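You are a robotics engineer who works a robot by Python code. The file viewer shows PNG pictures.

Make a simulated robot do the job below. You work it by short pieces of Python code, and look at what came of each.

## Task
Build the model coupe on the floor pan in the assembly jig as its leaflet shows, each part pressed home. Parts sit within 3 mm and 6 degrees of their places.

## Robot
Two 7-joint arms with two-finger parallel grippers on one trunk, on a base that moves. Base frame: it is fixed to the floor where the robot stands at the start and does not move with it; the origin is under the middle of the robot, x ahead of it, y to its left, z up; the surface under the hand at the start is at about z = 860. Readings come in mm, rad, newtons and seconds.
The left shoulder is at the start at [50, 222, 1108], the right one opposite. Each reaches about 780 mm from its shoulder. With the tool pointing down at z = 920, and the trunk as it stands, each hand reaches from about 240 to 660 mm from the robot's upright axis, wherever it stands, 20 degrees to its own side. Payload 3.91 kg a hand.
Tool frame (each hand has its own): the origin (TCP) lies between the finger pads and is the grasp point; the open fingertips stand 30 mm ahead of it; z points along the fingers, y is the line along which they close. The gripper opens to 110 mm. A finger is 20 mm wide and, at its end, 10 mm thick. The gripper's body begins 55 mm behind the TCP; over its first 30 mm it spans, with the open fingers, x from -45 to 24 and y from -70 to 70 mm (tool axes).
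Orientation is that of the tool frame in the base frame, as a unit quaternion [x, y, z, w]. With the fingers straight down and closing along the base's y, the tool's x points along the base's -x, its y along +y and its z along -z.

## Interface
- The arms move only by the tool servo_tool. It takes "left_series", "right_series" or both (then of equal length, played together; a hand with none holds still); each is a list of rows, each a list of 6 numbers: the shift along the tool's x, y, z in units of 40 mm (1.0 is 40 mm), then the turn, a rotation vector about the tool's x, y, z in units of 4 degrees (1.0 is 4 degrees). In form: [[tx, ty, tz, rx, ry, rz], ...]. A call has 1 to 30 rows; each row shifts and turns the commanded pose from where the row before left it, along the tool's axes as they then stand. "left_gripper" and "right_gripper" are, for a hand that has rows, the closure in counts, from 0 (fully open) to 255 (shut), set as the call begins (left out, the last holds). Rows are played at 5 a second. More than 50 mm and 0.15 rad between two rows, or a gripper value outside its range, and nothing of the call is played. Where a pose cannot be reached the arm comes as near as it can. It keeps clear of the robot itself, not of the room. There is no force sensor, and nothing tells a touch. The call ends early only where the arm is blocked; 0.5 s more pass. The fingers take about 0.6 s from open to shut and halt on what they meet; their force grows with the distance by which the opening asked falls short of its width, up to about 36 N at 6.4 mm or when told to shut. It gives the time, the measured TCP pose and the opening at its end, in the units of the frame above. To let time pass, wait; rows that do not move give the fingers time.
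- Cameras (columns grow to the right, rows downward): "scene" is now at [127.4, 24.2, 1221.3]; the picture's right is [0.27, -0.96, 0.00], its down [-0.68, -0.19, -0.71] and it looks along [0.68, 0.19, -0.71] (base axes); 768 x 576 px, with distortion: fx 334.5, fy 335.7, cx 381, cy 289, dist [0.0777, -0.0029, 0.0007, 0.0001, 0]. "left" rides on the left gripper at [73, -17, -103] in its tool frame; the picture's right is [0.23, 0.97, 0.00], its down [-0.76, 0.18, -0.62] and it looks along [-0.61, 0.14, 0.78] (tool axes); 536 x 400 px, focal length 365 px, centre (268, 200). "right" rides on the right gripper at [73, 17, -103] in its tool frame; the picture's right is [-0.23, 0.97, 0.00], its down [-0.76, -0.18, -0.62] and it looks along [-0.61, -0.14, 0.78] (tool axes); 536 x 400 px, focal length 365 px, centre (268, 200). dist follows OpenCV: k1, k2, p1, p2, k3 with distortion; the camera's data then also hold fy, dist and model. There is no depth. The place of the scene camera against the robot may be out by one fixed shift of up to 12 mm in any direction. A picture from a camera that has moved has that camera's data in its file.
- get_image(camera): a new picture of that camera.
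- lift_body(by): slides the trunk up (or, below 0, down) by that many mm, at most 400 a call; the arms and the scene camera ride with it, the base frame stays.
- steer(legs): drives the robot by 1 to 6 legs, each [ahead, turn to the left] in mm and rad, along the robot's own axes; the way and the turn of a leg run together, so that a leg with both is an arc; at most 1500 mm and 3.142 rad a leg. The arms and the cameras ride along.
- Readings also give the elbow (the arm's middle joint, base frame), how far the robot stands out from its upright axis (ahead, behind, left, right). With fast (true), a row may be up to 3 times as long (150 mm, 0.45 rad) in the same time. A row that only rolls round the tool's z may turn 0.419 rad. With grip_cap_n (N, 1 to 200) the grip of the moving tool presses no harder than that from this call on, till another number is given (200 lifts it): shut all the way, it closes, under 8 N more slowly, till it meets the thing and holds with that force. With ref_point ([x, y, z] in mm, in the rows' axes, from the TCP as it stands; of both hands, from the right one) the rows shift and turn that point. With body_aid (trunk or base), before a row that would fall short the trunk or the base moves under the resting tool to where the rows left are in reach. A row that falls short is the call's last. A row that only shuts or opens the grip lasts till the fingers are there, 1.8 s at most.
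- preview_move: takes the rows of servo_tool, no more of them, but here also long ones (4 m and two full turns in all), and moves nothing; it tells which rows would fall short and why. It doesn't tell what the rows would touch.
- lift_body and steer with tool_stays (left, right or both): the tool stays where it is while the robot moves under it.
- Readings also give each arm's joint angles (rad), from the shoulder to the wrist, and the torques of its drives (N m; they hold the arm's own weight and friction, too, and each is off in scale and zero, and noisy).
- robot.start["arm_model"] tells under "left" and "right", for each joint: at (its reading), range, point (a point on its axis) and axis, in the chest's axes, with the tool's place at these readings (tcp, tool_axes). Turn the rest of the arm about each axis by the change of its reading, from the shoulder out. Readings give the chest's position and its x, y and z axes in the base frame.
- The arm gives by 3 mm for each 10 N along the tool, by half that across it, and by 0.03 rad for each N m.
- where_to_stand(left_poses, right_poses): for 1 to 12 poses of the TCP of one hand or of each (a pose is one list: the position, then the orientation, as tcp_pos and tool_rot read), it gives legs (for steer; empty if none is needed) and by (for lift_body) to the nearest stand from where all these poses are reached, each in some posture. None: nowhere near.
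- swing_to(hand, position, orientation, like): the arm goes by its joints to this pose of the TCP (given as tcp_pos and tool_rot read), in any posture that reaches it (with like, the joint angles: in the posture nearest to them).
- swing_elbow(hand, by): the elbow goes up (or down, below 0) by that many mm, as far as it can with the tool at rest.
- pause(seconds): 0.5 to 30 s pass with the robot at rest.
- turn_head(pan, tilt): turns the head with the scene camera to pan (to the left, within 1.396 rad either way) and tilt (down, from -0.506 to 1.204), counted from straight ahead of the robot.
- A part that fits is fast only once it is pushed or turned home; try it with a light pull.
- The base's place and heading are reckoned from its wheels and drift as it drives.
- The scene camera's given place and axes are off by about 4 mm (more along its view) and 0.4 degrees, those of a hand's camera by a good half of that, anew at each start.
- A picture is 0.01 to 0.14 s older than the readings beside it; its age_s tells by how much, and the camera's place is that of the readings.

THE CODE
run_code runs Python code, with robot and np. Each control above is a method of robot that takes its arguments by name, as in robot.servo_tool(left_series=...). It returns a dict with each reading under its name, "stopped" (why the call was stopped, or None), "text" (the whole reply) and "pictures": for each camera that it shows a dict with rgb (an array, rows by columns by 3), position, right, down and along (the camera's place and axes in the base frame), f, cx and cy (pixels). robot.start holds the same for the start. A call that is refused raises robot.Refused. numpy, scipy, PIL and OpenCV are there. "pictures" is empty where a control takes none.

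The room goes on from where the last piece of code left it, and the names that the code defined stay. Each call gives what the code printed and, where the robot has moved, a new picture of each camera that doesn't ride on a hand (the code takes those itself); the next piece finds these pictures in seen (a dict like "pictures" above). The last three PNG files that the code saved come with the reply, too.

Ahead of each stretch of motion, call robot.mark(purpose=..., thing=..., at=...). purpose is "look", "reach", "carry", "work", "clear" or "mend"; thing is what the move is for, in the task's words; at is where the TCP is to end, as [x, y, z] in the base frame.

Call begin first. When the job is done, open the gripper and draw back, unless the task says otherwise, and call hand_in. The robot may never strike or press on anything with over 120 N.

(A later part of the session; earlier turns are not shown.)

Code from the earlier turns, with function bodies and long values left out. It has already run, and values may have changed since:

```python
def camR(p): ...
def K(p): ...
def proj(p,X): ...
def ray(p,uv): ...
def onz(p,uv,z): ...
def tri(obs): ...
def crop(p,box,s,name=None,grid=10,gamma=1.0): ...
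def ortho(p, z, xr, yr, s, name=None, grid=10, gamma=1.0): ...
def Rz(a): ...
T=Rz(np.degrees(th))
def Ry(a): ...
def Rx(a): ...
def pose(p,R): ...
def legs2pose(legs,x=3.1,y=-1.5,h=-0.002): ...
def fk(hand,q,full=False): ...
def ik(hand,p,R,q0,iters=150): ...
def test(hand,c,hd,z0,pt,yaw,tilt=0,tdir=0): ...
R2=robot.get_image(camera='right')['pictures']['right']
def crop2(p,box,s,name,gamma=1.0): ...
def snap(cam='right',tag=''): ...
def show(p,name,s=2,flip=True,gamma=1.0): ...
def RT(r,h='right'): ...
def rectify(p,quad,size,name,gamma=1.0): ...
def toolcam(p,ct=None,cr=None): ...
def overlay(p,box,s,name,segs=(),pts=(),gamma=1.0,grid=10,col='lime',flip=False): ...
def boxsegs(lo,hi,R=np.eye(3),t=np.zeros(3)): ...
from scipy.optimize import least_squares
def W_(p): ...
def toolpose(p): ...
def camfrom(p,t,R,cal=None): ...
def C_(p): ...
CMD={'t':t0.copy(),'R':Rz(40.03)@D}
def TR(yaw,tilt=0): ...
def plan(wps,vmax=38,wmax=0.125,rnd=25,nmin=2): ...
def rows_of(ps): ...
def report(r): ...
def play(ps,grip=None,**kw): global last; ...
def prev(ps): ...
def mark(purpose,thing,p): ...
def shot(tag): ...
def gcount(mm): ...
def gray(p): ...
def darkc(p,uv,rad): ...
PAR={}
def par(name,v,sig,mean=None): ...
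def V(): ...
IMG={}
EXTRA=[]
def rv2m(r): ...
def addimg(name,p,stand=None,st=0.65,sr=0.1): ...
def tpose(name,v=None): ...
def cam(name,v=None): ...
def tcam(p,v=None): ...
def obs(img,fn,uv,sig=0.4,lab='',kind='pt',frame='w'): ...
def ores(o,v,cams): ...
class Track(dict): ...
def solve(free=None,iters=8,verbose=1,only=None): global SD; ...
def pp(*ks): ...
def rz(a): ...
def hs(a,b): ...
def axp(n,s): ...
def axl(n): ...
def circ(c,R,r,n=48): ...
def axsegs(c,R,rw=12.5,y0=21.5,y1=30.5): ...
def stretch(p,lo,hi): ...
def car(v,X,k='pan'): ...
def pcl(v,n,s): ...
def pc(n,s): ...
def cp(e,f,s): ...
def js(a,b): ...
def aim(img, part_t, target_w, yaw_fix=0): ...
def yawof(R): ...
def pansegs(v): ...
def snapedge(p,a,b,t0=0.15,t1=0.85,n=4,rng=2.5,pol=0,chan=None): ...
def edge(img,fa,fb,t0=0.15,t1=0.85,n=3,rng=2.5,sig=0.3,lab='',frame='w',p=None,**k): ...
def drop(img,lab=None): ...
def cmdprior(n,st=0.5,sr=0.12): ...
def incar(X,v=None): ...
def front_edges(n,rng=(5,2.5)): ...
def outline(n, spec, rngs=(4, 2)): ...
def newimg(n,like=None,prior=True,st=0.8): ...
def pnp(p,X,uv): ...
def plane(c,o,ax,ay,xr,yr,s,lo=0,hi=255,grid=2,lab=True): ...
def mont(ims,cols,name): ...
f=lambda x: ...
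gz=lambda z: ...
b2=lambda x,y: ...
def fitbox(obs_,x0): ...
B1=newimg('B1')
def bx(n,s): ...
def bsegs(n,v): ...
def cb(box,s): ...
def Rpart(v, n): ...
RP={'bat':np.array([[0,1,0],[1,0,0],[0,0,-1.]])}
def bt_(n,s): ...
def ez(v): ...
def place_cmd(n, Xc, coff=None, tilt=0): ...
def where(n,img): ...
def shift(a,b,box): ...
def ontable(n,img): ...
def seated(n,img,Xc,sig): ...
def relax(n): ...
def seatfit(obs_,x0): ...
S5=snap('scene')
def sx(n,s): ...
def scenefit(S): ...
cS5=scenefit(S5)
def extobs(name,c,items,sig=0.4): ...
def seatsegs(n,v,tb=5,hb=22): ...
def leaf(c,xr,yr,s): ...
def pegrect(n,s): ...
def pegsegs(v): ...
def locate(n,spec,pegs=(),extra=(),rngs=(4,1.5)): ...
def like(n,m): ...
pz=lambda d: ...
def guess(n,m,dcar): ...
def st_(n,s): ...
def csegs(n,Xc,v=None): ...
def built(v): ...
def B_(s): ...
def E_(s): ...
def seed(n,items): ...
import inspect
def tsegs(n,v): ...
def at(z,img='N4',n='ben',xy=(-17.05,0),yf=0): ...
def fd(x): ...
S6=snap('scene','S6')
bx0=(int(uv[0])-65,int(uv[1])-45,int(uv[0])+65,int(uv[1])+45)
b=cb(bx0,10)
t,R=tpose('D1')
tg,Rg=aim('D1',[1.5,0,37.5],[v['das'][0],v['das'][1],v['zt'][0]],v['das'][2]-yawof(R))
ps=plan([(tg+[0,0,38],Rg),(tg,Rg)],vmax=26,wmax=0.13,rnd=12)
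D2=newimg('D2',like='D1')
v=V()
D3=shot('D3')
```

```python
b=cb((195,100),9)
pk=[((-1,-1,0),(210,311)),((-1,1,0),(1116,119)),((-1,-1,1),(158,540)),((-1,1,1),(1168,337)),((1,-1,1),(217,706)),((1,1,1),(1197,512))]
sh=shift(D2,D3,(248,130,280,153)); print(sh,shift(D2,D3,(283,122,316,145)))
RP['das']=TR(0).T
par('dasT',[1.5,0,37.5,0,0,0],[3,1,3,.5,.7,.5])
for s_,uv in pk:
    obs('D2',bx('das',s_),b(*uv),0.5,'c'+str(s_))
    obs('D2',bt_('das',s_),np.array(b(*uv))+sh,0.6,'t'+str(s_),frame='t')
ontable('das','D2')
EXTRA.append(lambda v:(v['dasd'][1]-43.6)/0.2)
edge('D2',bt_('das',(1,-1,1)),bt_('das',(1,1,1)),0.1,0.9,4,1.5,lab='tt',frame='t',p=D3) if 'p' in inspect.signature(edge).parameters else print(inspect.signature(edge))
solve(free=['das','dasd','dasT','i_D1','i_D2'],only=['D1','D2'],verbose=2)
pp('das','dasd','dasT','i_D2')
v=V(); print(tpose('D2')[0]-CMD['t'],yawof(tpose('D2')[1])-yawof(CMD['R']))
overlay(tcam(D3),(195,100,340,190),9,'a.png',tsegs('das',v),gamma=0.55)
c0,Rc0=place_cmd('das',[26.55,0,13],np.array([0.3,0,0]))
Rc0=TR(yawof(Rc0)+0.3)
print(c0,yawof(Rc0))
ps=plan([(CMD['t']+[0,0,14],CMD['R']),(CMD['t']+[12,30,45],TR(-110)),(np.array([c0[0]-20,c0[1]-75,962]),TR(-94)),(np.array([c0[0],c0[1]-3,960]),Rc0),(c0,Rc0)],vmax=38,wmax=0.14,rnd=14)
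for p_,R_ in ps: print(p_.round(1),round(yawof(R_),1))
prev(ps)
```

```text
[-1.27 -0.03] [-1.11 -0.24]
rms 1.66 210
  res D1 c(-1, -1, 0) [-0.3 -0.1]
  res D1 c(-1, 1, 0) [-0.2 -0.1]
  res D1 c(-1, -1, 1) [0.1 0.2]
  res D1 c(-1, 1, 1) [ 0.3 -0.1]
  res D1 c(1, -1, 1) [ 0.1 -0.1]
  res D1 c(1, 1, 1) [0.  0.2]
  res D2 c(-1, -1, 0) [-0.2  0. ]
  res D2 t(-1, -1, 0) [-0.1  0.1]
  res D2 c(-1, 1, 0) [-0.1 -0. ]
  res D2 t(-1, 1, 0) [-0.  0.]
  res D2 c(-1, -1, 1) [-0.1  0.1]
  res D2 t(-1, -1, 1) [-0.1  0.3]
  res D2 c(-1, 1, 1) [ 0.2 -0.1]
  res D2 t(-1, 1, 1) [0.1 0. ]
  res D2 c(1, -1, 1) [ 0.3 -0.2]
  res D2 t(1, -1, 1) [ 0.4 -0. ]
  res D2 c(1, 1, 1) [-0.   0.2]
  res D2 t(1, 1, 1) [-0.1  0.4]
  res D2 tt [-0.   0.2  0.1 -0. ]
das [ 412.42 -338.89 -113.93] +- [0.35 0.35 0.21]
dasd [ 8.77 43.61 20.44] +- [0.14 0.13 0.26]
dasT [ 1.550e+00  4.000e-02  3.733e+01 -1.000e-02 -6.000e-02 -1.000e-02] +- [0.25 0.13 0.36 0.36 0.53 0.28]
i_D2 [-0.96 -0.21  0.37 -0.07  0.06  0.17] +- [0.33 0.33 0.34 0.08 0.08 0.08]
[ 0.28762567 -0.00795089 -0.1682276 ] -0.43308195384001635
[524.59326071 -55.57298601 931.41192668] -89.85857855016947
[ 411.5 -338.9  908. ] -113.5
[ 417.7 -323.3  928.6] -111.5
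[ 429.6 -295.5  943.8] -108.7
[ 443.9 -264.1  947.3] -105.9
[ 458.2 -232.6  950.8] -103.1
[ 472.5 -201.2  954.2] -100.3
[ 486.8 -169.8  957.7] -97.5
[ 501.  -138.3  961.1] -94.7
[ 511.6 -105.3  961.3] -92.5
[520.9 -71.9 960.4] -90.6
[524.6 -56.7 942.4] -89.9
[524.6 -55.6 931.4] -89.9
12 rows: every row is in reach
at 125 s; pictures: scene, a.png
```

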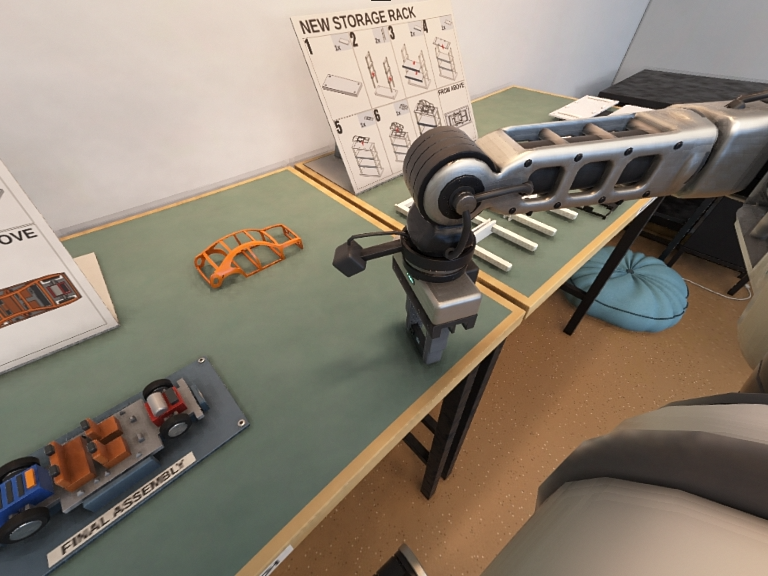

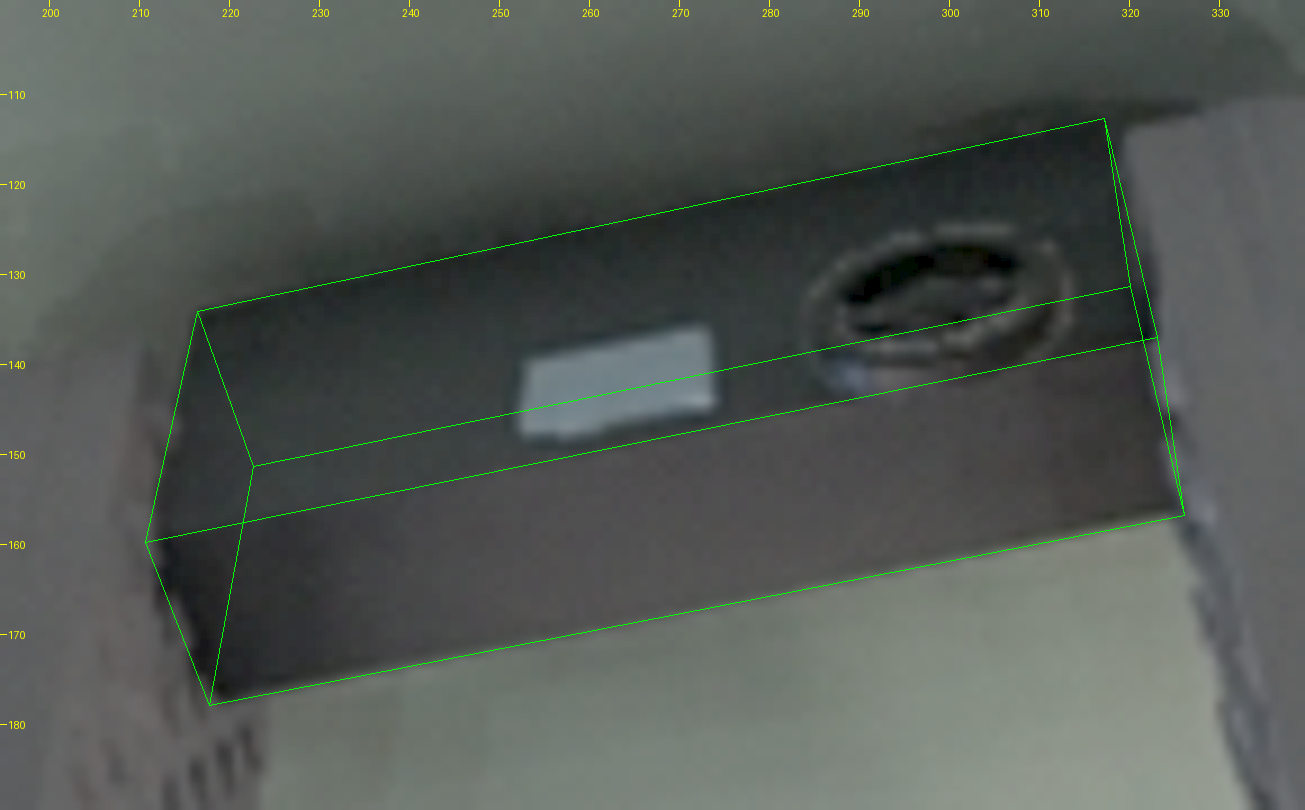

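```python
def scorr(p,pr=None,cr=None):
    pr=pr or S5; cr=cr or cS5
    Rr_=camR(pr)@T; tr_=T.T@np.array(pr['position'])
    Rc_=np.array([cr['right'],cr['down'],cr['along']])
    dR=Rc_@Rr_.T; dt_=Rr_@(np.array(cr['position'])-tr_)
    Rn=camR(p)@T; q=dict(cr); q['rgb']=p['rgb']
    q['right'],q['down'],q['along']=dR@Rn; q['position']=T.T@np.array(p['position'])+Rn.T@dt_
    return q
cS6=scorr(S6); v=V()
allb=lambda v: built(v)+csegs('sA',[8.1,-13,0])+csegs('ben',[-17.05,0,0])
JS=np.array([js(a,b)(v) for a in(1,-1) for b in(1,-1)])
mont([overlay(cS6,(0,340,260,576),4,None,pansegs(v)+allb(v),pts=JS,gamma=0.8),overlay(cS6,(390,305,450,375),8,None,bsegs('das',v),gamma=0.7)],2,'a.png')
```

```text
at 125 s; pictures: none, as the robot has not moved
```

View a.png

```text
The path a.png is not an absolute path, it should start with `/`. Maybe you meant /a.png?
```

```python
import os
print(os.getcwd(), os.path.getmtime('a.png'))
overlay(cS6,(0,340,260,576),5,'c.png',pansegs(v)+allb(v),pts=JS,gamma=0.8)
overlay(cS6,(390,305,450,375),8,'d.png',bsegs('das',v),gamma=0.7)
```

```text
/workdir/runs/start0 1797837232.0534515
at 125 s; pictures: c.png, d.png
```

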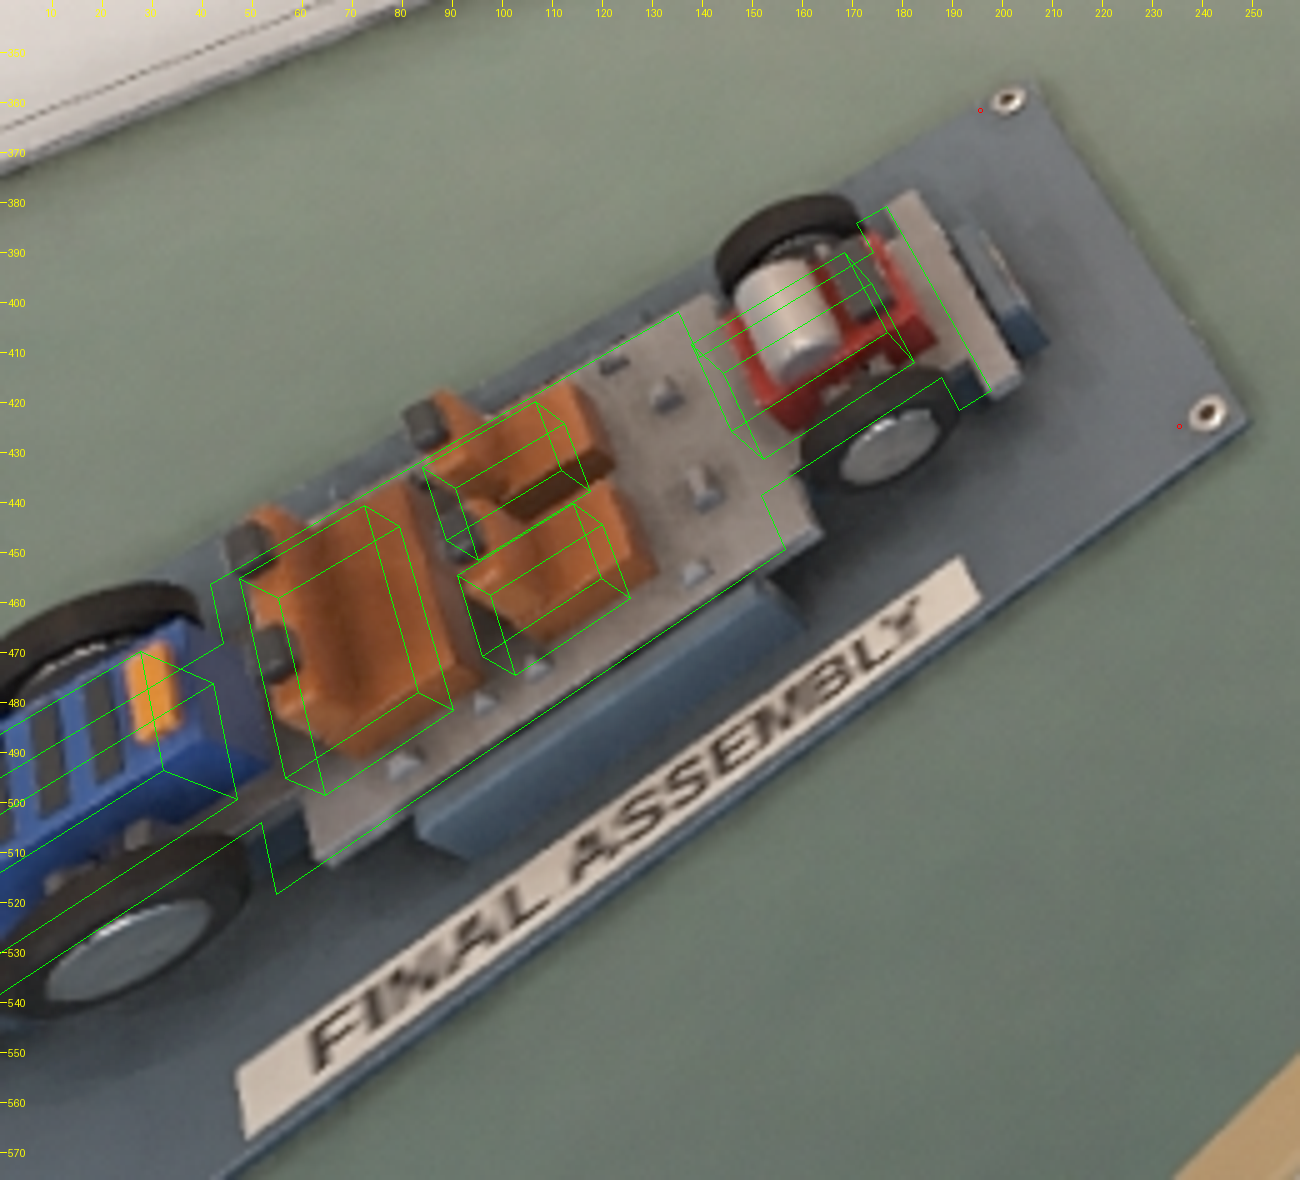

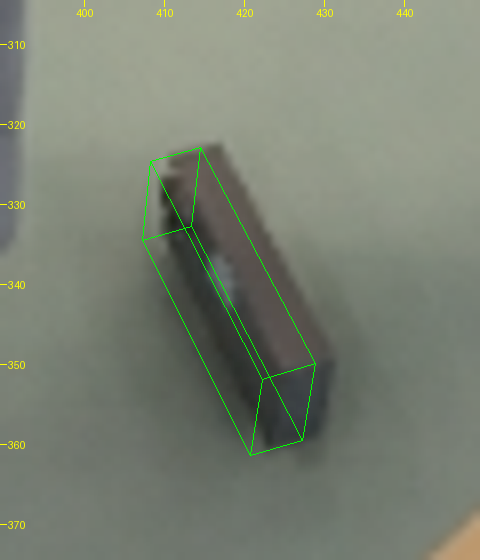

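```python
b=cb((0,340),5); v=V()
def onz_(c,uv,z):
    return least_squares(lambda x:proj(c,[[x[0],x[1],z]])[0]-np.array(uv),[500,-100]).x
dd=[]
for o,uv in [(('fo',-1),(817,533)),(('ro',-1),(318,858)),(('bf',1),(915,190)),(('bf',-1),(1020,373))]:
    dd.append(onz_(cS6,b(*uv),v['pan'][2])-pc(*o)(v)[:2]); print(o,dd[-1].round(1))
b=cb((390,305),8); de=[]
for s_,uv in [((1,1,1),(221,143)),((1,-1,1),(335,358))]:
    X=bx('das',s_)(v); de.append(onz_(cS6,b(*uv),X[2])-X[:2]); print(s_,de[-1].round(1))
off=np.mean(dd,0)-np.mean(de,0); print(off)
PAN0=PAR['pan'][0].copy()
PAR['pan'][0][:2]+=off; PAR['jig'][0][:2]+=off
c0,Rc0=place_cmd('das',[26.55,0,14],np.array([0.3,0,0]))
Rc0=TR(yawof(Rc0)+0.1)
ps=plan([(CMD['t']+[0,0,14],CMD['R']),(CMD['t']+[12,30,45],TR(-110)),(np.array([c0[0]-20,c0[1]-75,962]),TR(-94)),(np.array([c0[0],c0[1]-2,960]),Rc0),(c0,Rc0)],vmax=36,wmax=0.14,rnd=12)
print([p_[0].round(0) for p_ in ps[-4:]])
mark('carry','dash',c0-[0,0,14])
play(ps)
D4=newimg('D4',prior=False); relax('D4'); PAR['i_D4'][2][:2]=3; PAR['i_D4'][0][:3]=CMD['t']+[0.3,0,0]-IMG['D4']['t']
v=V()
show(D4,'a.png')
overlay(cam('D4'),(150,0,400,220),5,'b.png',pansegs(v)+pegsegs(v)+allb(v),gamma=0.7)
```

```text
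('fo', -1) [-0.9 -4.9]
('ro', -1) [ 1.4 -5.2]
('bf', 1) [-0.2 -5.7]
('bf', -1) [-0.5 -5.4]
(1, 1, 1) [-1.6 -3.1]
(1, -1, 1) [-1.3 -2.8]
[ 1.4086891  -2.31322304]
[array([ 513., -107.,  961.]), array([522., -74., 960.]), array([526., -59., 943.]), array([526., -58., 932.])]
cmd [526.   -57.89 932.41] meas-cmd [ 2.05 -2.87  0.09] rot err deg [ 0.22 -0.13 -0.83] gap 42.8 stopped None clock 127.4
  q [1.522, 0.131, -1.48, 1.682, -1.611, 1.656, -0.134] tau [8.57, -0.54, 8.39, 1.64, -0.26, -0.14, -0.23] elbow [ 467. -342. 1099.] chest z 1110.9
at 127 s; pictures: scene, a.png, b.png
```

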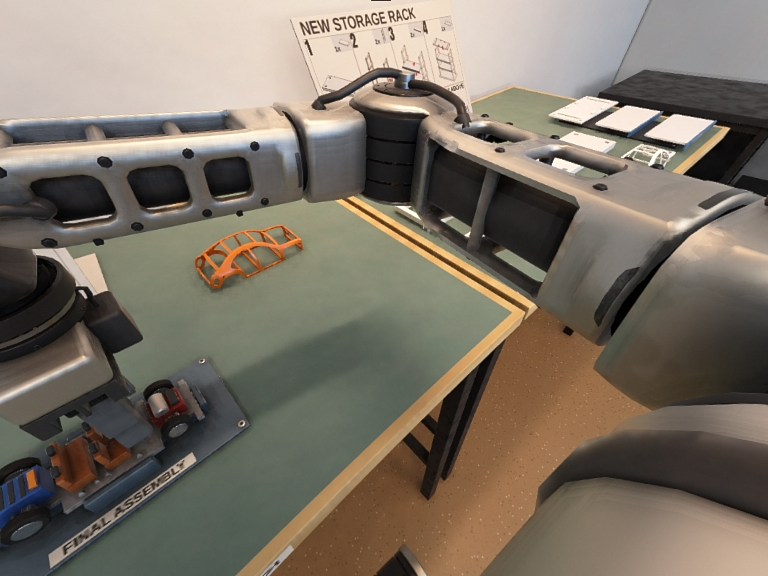

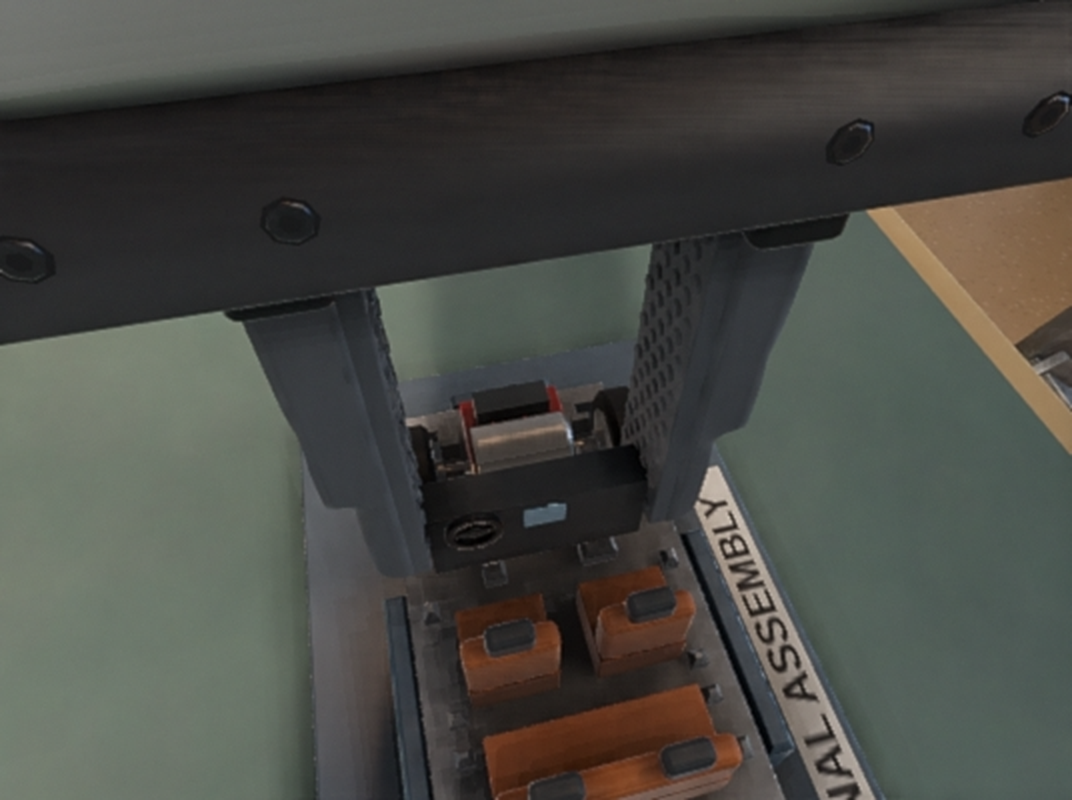

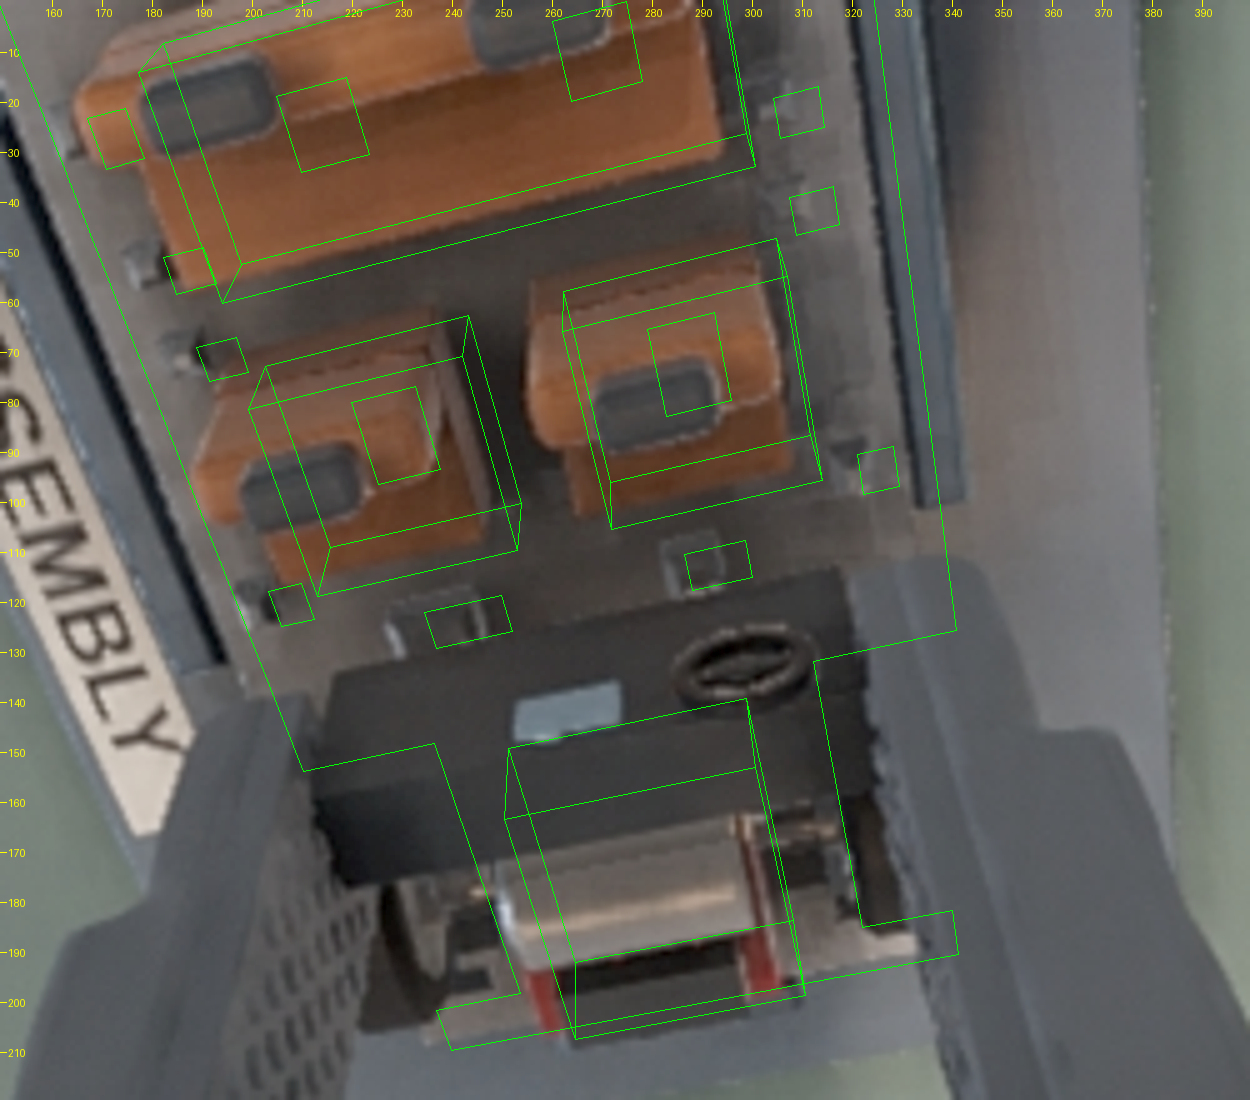

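```python
b=cb((150,0),5)
seed('D4',[((-8.68,21,9.9),b(720,156)),((16.55,21.9,9.9),b(792,469)),((16.55,4.1,9.9),b(576,517)),((16.55,-4.1,9.9),b(484,543)),((-8.68,-21,9.9),b(187,291))])
where('das','D4')
def E(a,b_,t0=.15,t1=.85,k=2): return (np.array(a,float),np.array(b_,float),t0,t1,k)
DX=[E((-8.68,21,9.9),(-8.68,-21,9.9),.05,.95,4),E((16.55,21.9,9.9),(16.55,4.1,9.9)),E((16.55,-4.1,9.9),(16.55,-21.9,9.9),.1,.7)]
DE=[(4,0.22,0.7,5),(10,0.25,0.76,5),(15,0.72,0.9,2)]
locate('D4',DE,extra=DX,rngs=(2,1.2))
where('das','D4')
v=V(); c=cam('D4')
overlay(c,(150,0,350,140),6,'a.png',pansegs(v)+pegsegs(v)+allb(v),gamma=0.65)
overlay(c,(200,95,350,215),8,'b.png',pansegs(v)+pegsegs(v)+allb(v),gamma=0.65)
print(shift(D3,D4,(248,130,280,153)))
```

```text
rms 1.91 180
D4 das in car [28.18  2.48 13.43] rot [ 0.1   0.15 -0.5 ] act-cmd [ 2.69 -1.73 -0.58]
rms 1.87 190
D4 das in car [28.2   2.38 13.33] rot [ 0.12  0.09 -0.42] act-cmd [ 2.58 -1.72 -0.67]
[-0.14 -0.08]
at 127 s; pictures: a.png, b.png
```

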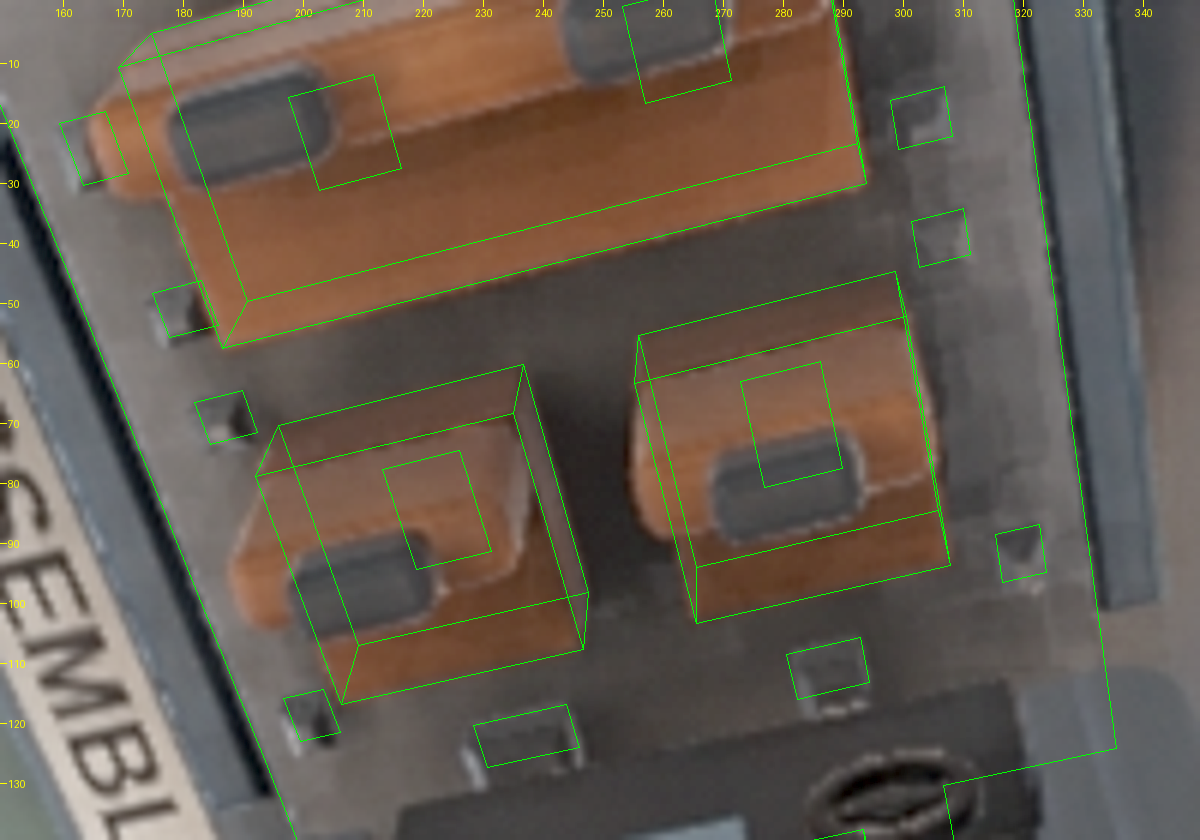

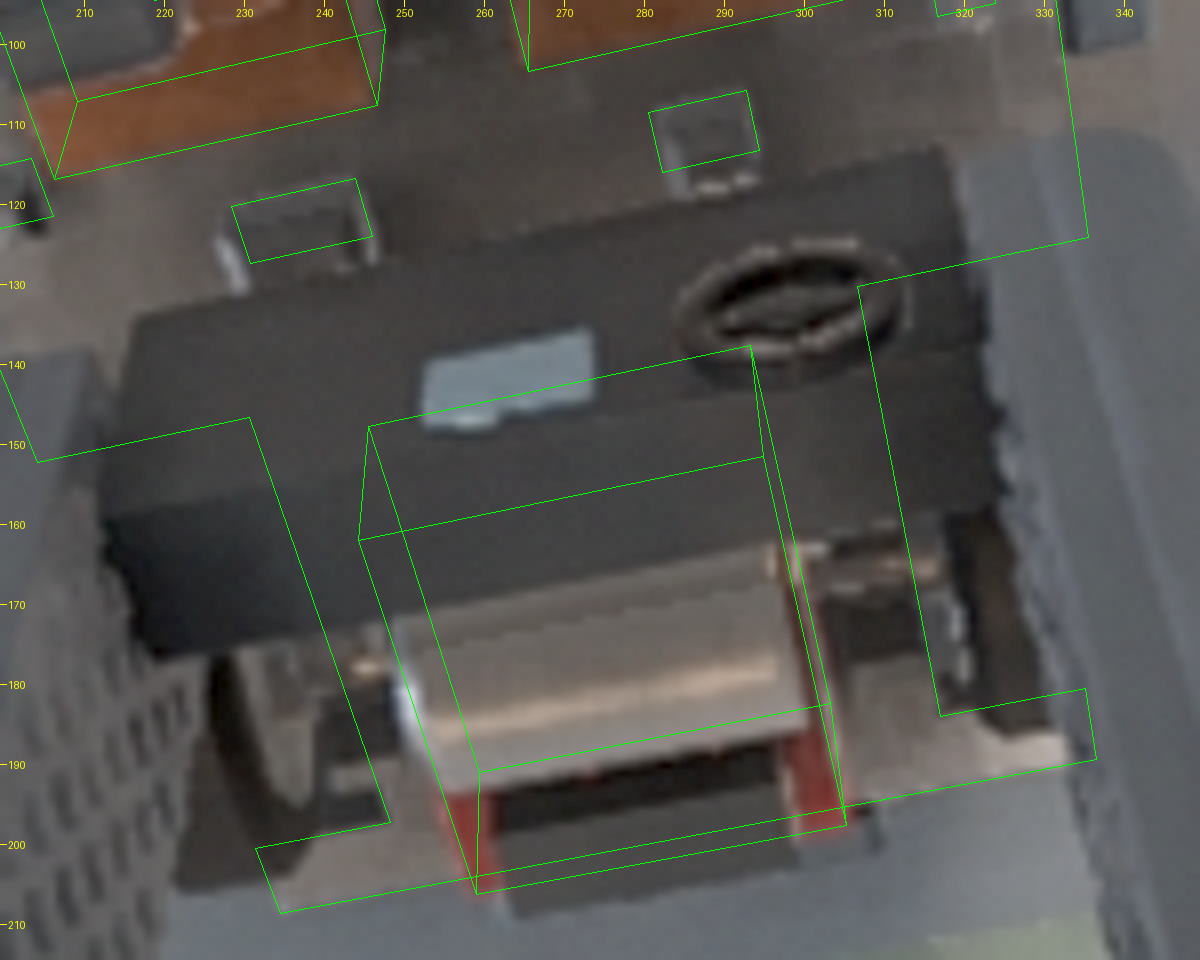

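```python
X_,a_=where('das','D4')
at_=lambda z: at(z,'D4','das',(26.5,0),-a_[2])
p0=at_(11); h=((p0[0]+CMD['t'])/2+[0,0,0.5],p0[1])
ps=[h]+[at_(z) for z in (10,8,7,5,2,-1,-4,-7,-7)]
mark('work','dash',at_(0.6)[0])
play(ps)
D5=newimg('D5',prior=False); relax('D5'); PAR['i_D5'][2][:2]=3; guess('D5','D4',[26.5-X_[0],-X_[1],0.6-X_[2]])
PAR['i_D5'][0][5]=np.radians(yawof(tpose('D4')[1])-a_[2]-yawof(IMG['D5']['R']))
v=V(); c=cam('D5')
overlay(c,(140,0,370,230),5,'a.png',pansegs(v)+allb(v),gamma=0.65)
print(shift(D4,D5,(248,130,280,153)))
```

```text
D4 das in car [28.2   2.38 13.33] rot [ 0.12  0.09 -0.42] act-cmd [ 2.58 -1.72 -0.67]
cmd [523.64 -56.18 912.08] meas-cmd [ 1.02 -2.04  6.52] rot err deg [ 0.22 -0.12 -0.74] gap 42.8 stopped None clock 129.5
  q [1.499, 0.127, -1.501, 1.686, -1.637, 1.635, -0.136] tau [6.01, -0.98, 3.31, 1.2, -0.27, -0.42, -0.21] elbow [ 467. -339. 1088.] chest z 1109.9
[-0.05  0.39]
at 130 s; pictures: scene, a.png
```

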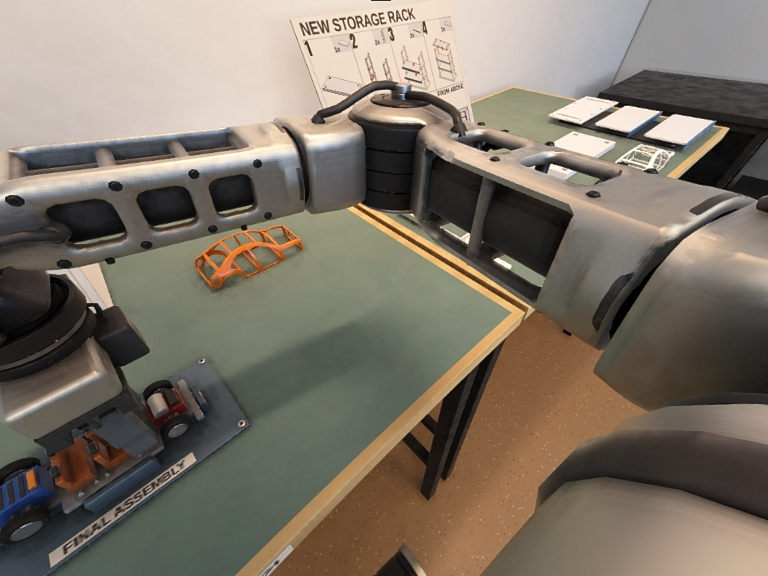

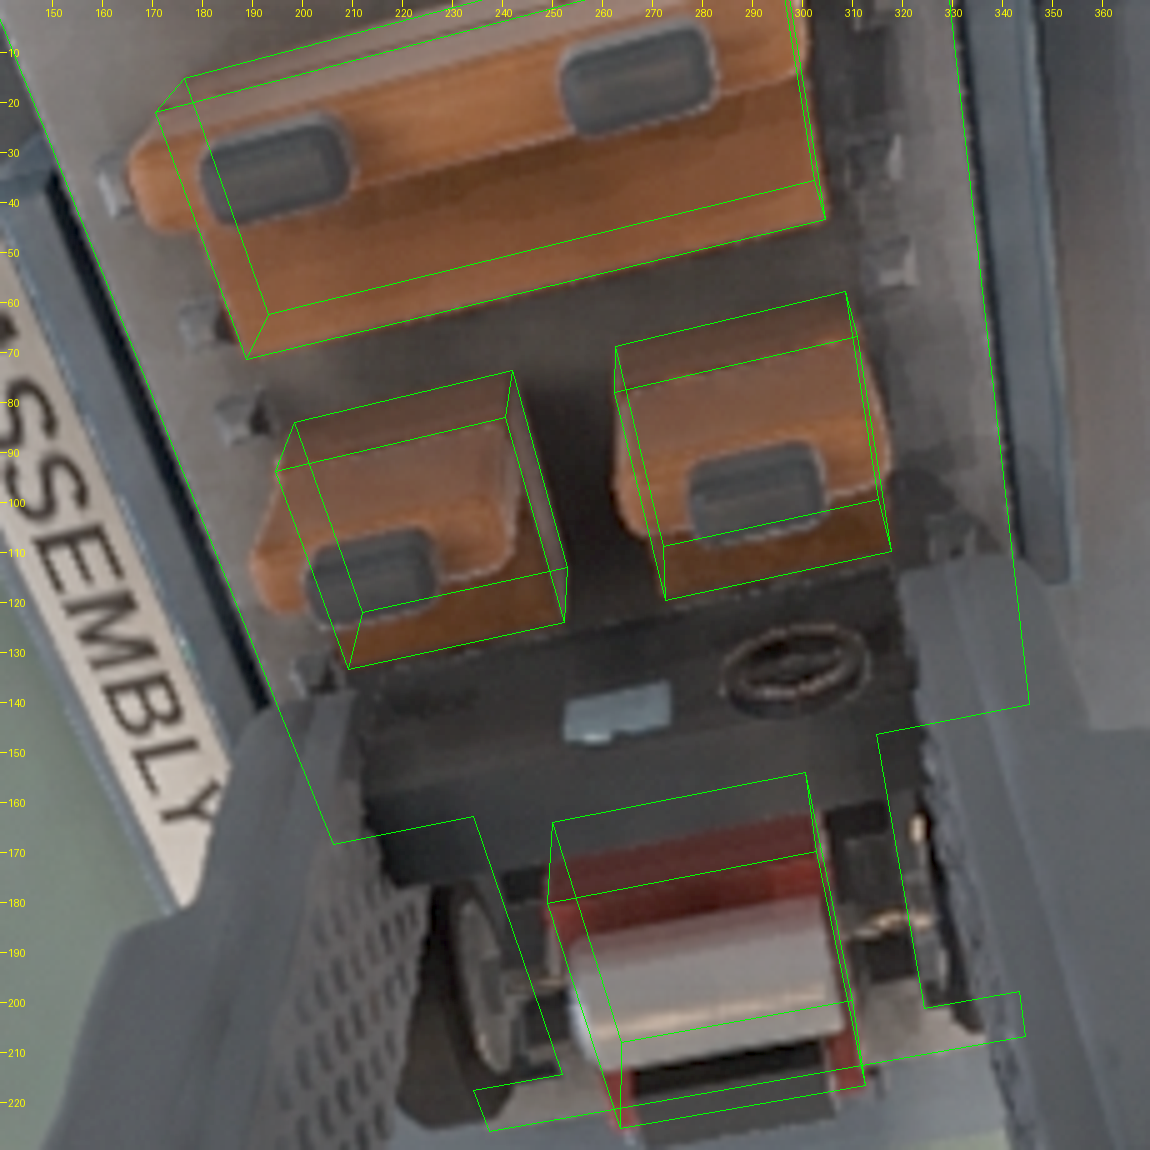

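```python
DE2=[(4,0.22,0.75,5),(10,0.2,0.76,5),(15,0.72,0.9,2)]
DX2=DX[:1]+[E((16.55,21.9,9.9),(16.55,4.1,9.9),.1,.85),E((16.55,-4.1,9.9),(16.55,-21.9,9.9),.1,.85)]
locate('D5',DE2,extra=DX2,rngs=(2,1.2))
X5,_=where('das','D5')
if X5[2]<1.3:
    mark('work','dash',at_(3.6)[0])
    play([at_(-2),at_(2),at_(3.8)])
    D6=newimg('D6',prior=False); relax('D6'); PAR['i_D6'][2][:3]=3; guess('D6','D5',[0,0,0])
    locate('D6',DE2,extra=DX2,rngs=(3,1.2))
    where('das','D6')
    print('label',shift(D5,D6,(140,85,180,170)),'dash',shift(D5,D6,(248,130,280,153)),'seat',shift(D5,D6,(270,80,310,112)),'bench',shift(D5,D6,(175,18,215,50)))
    mont([crop(D5,(120,0,370,230),3,None,gamma=0.7),crop(D6,(120,0,370,230),3,None,gamma=0.7)],2,'b.png')
```

```text
rms 1.87 190
D5 das in car [ 2.678e+01 -1.000e-02 -6.000e-02] rot [0.23 0.03 0.11] act-cmd [ 2.51 -1.95  6.27]
cmd [523.64 -56.18 922.88] meas-cmd [ 3.06 -2.32  1.02] rot err deg [ 0.    0.   -0.68] gap 42.8 stopped None clock 130.4
  q [1.508, 0.126, -1.494, 1.684, -1.627, 1.644, -0.136] tau [9.37, -0.54, 9.32, 1.41, -0.2, -0.06, -0.25] elbow [ 464. -340. 1094.] chest z 1111.0
rms 1.91 190
  res D6 ex [-1.3 -0.8]
D6 das in car [26.78  0.08 -0.22] rot [ 0.03 -0.1   0.33] act-cmd [ 2.73 -1.87 -4.68]
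label [ 1.15 -3.4 ] dash [-0.11  0.09] seat [-0.09 -0.11] bench [0.01 0.01]
at 130 s; pictures: scene, b.png
```

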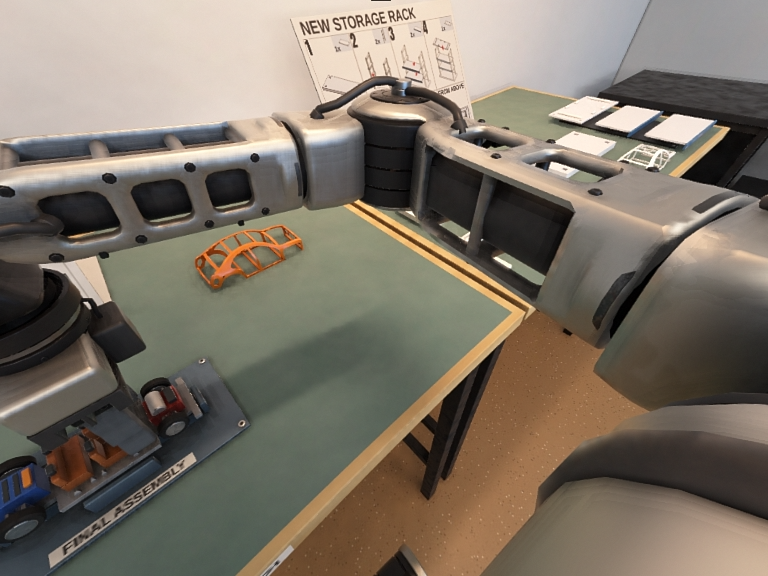

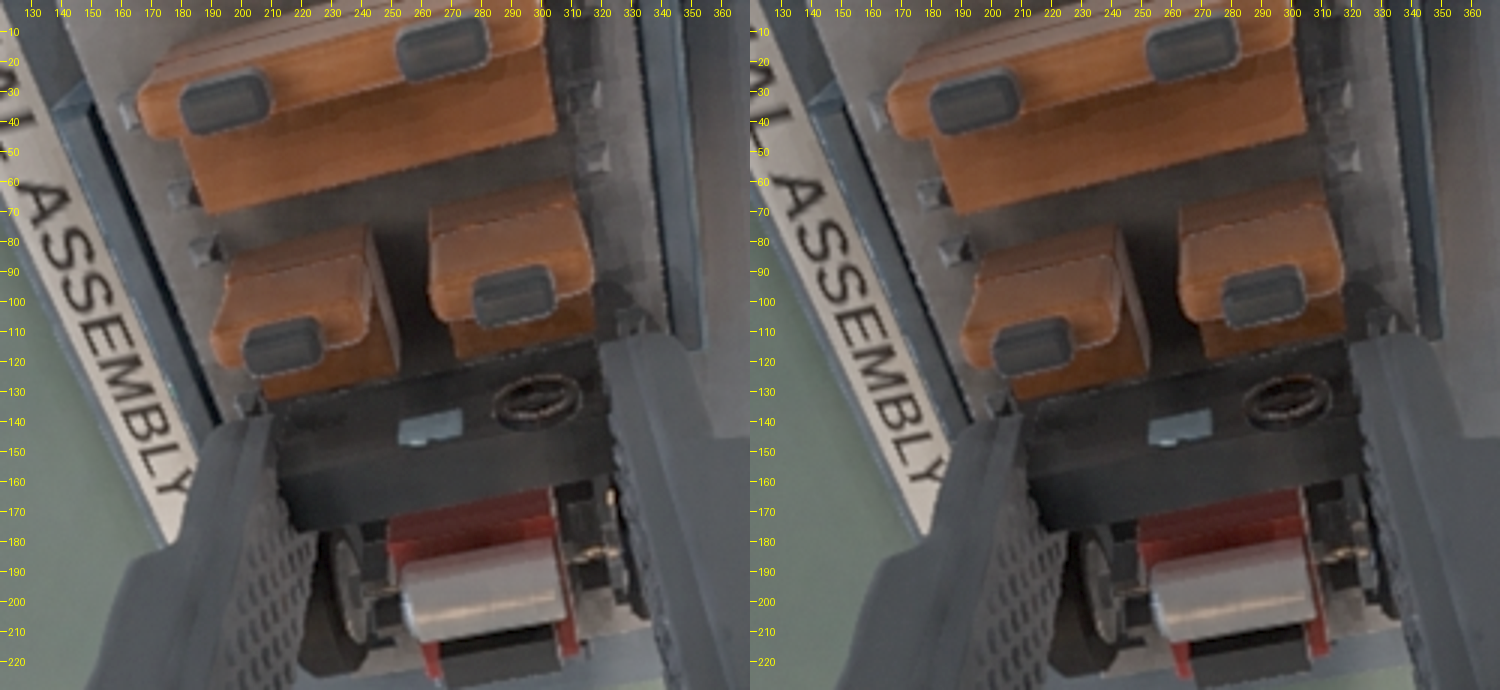

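```python
crop(S6,(185,220,315,300),10,'a.png',gamma=0.9)
crop(S5,(485,220,625,290),10,'b.png',gamma=0.9)
show(B1,'c.png')
```

```text
at 130 s; pictures: a.png, b.png, c.png
```

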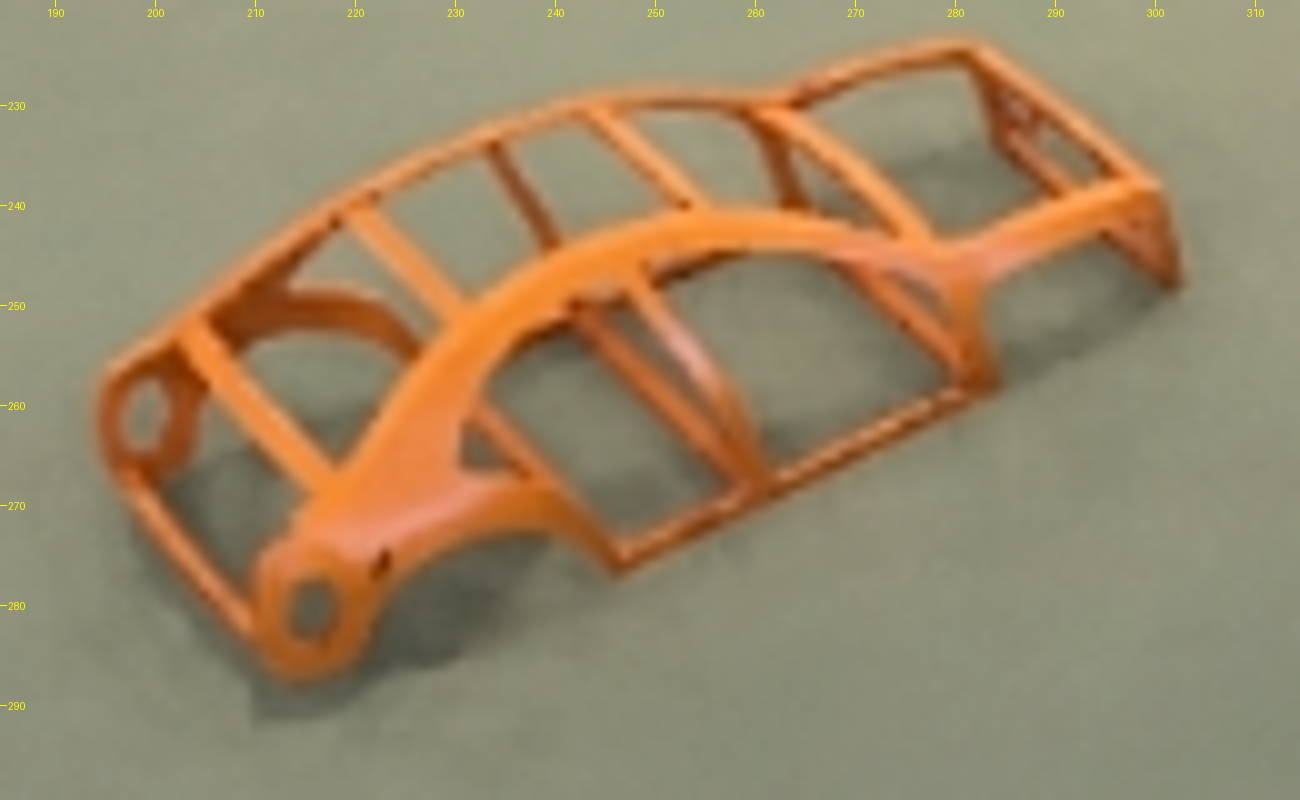

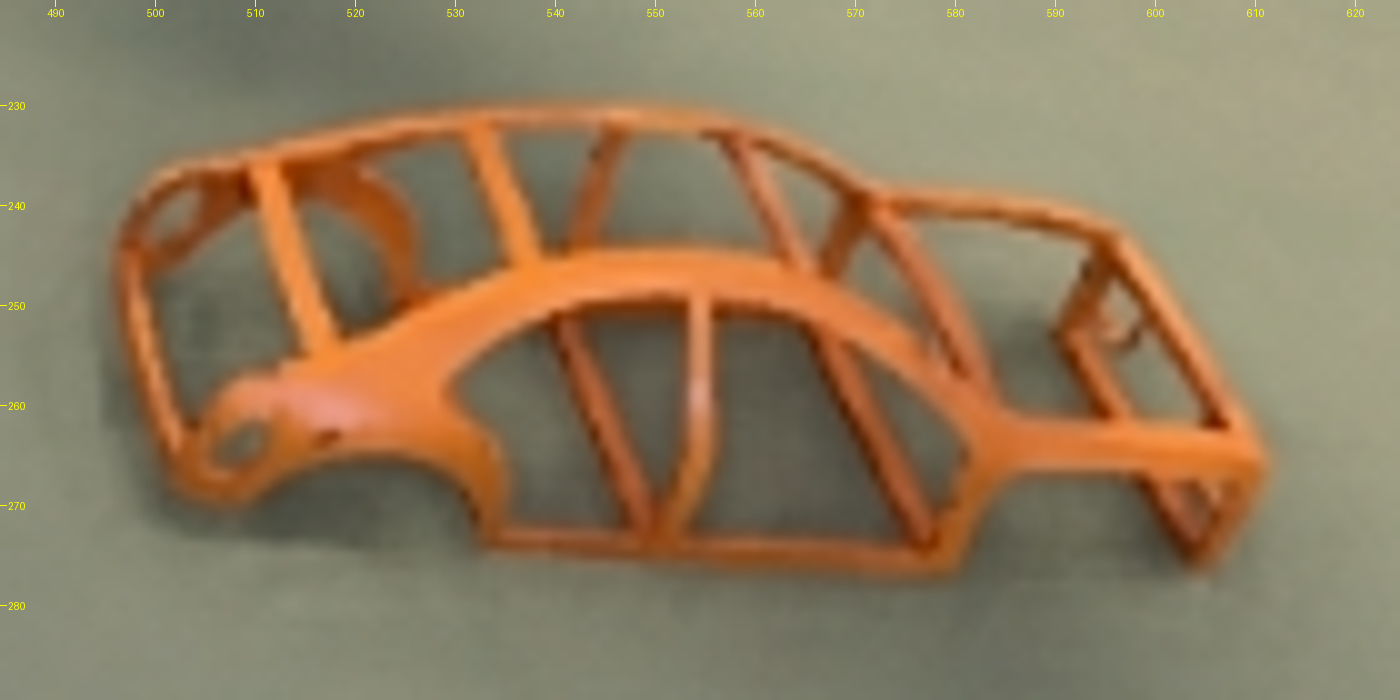

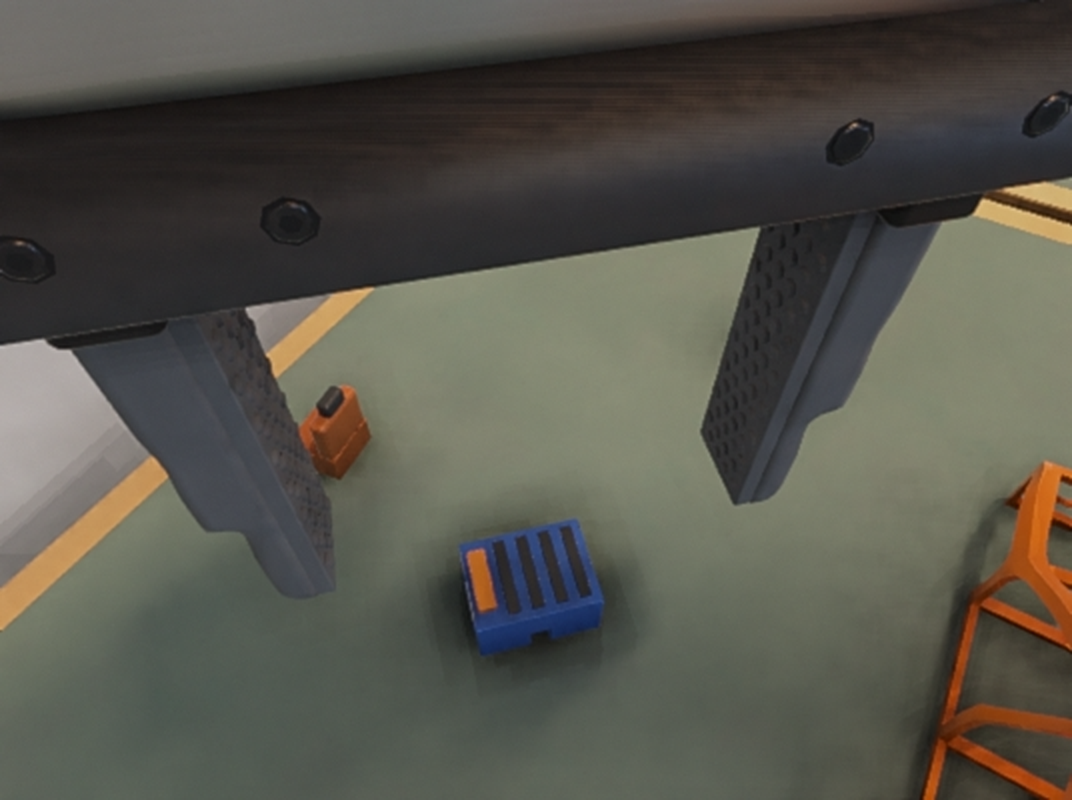

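```python
b6=cb((185,220),10); b5=cb((485,220),10)
fe={'sillR':((620,577),(482,548)),'sillF':((1000,388),(955,578)),'Bfoot':((768,502),(672,560)),'noseN':((1183,293),(1205,572))}
for k,(u6,u5) in fe.items():
    print(k,onz_(cS6,b6(*u6),859.7).round(1),onz_(cS5,b5(*u5),859.7).round(1))
def tri2(u6,u5,o=(0,-5)):
    f=lambda X:np.r_[proj(cS6,[X+np.r_[o,0]])[0]-b6(*u6),proj(cS5,[X])[0]-b5(*u5)]
    r=least_squares(f,[740,-270,880]); return r.x.round(1),np.abs(r.fun).max().round(1)
# B1 view of far sill
cB1=cam('B1')
for k,uv in {'sillF_far':(977,599),'Bfoot_far':(940,735),'nose_far':(1006,500)}.items():
    print(k,onz_(cB1,(536-uv[0]/2-.5,400-uv[1]/2-.5),859.7).round(1))
crop(B1,(0,0,90,190),6,'a.png',gamma=0.9)
crop(S5,(240,175,440,245),7,'b.png',gamma=0.9)
show(R2,'c.png')
```

```text
sillR [ 680.3 -241.6] [ 683.4 -235.3]
sillF [ 680.6 -308.3] [ 681.6 -303.2]
Bfoot [ 680.7 -266.7] [ 682.7 -263. ]
noseN [ 681.6 -344.5] [ 685.6 -339.6]
sillF_far [ 744.2 -302.2]
Bfoot_far [ 745.3 -261.4]
nose_far [ 742.8 -339.1]
at 130 s; pictures: a.png, b.png, c.png
```

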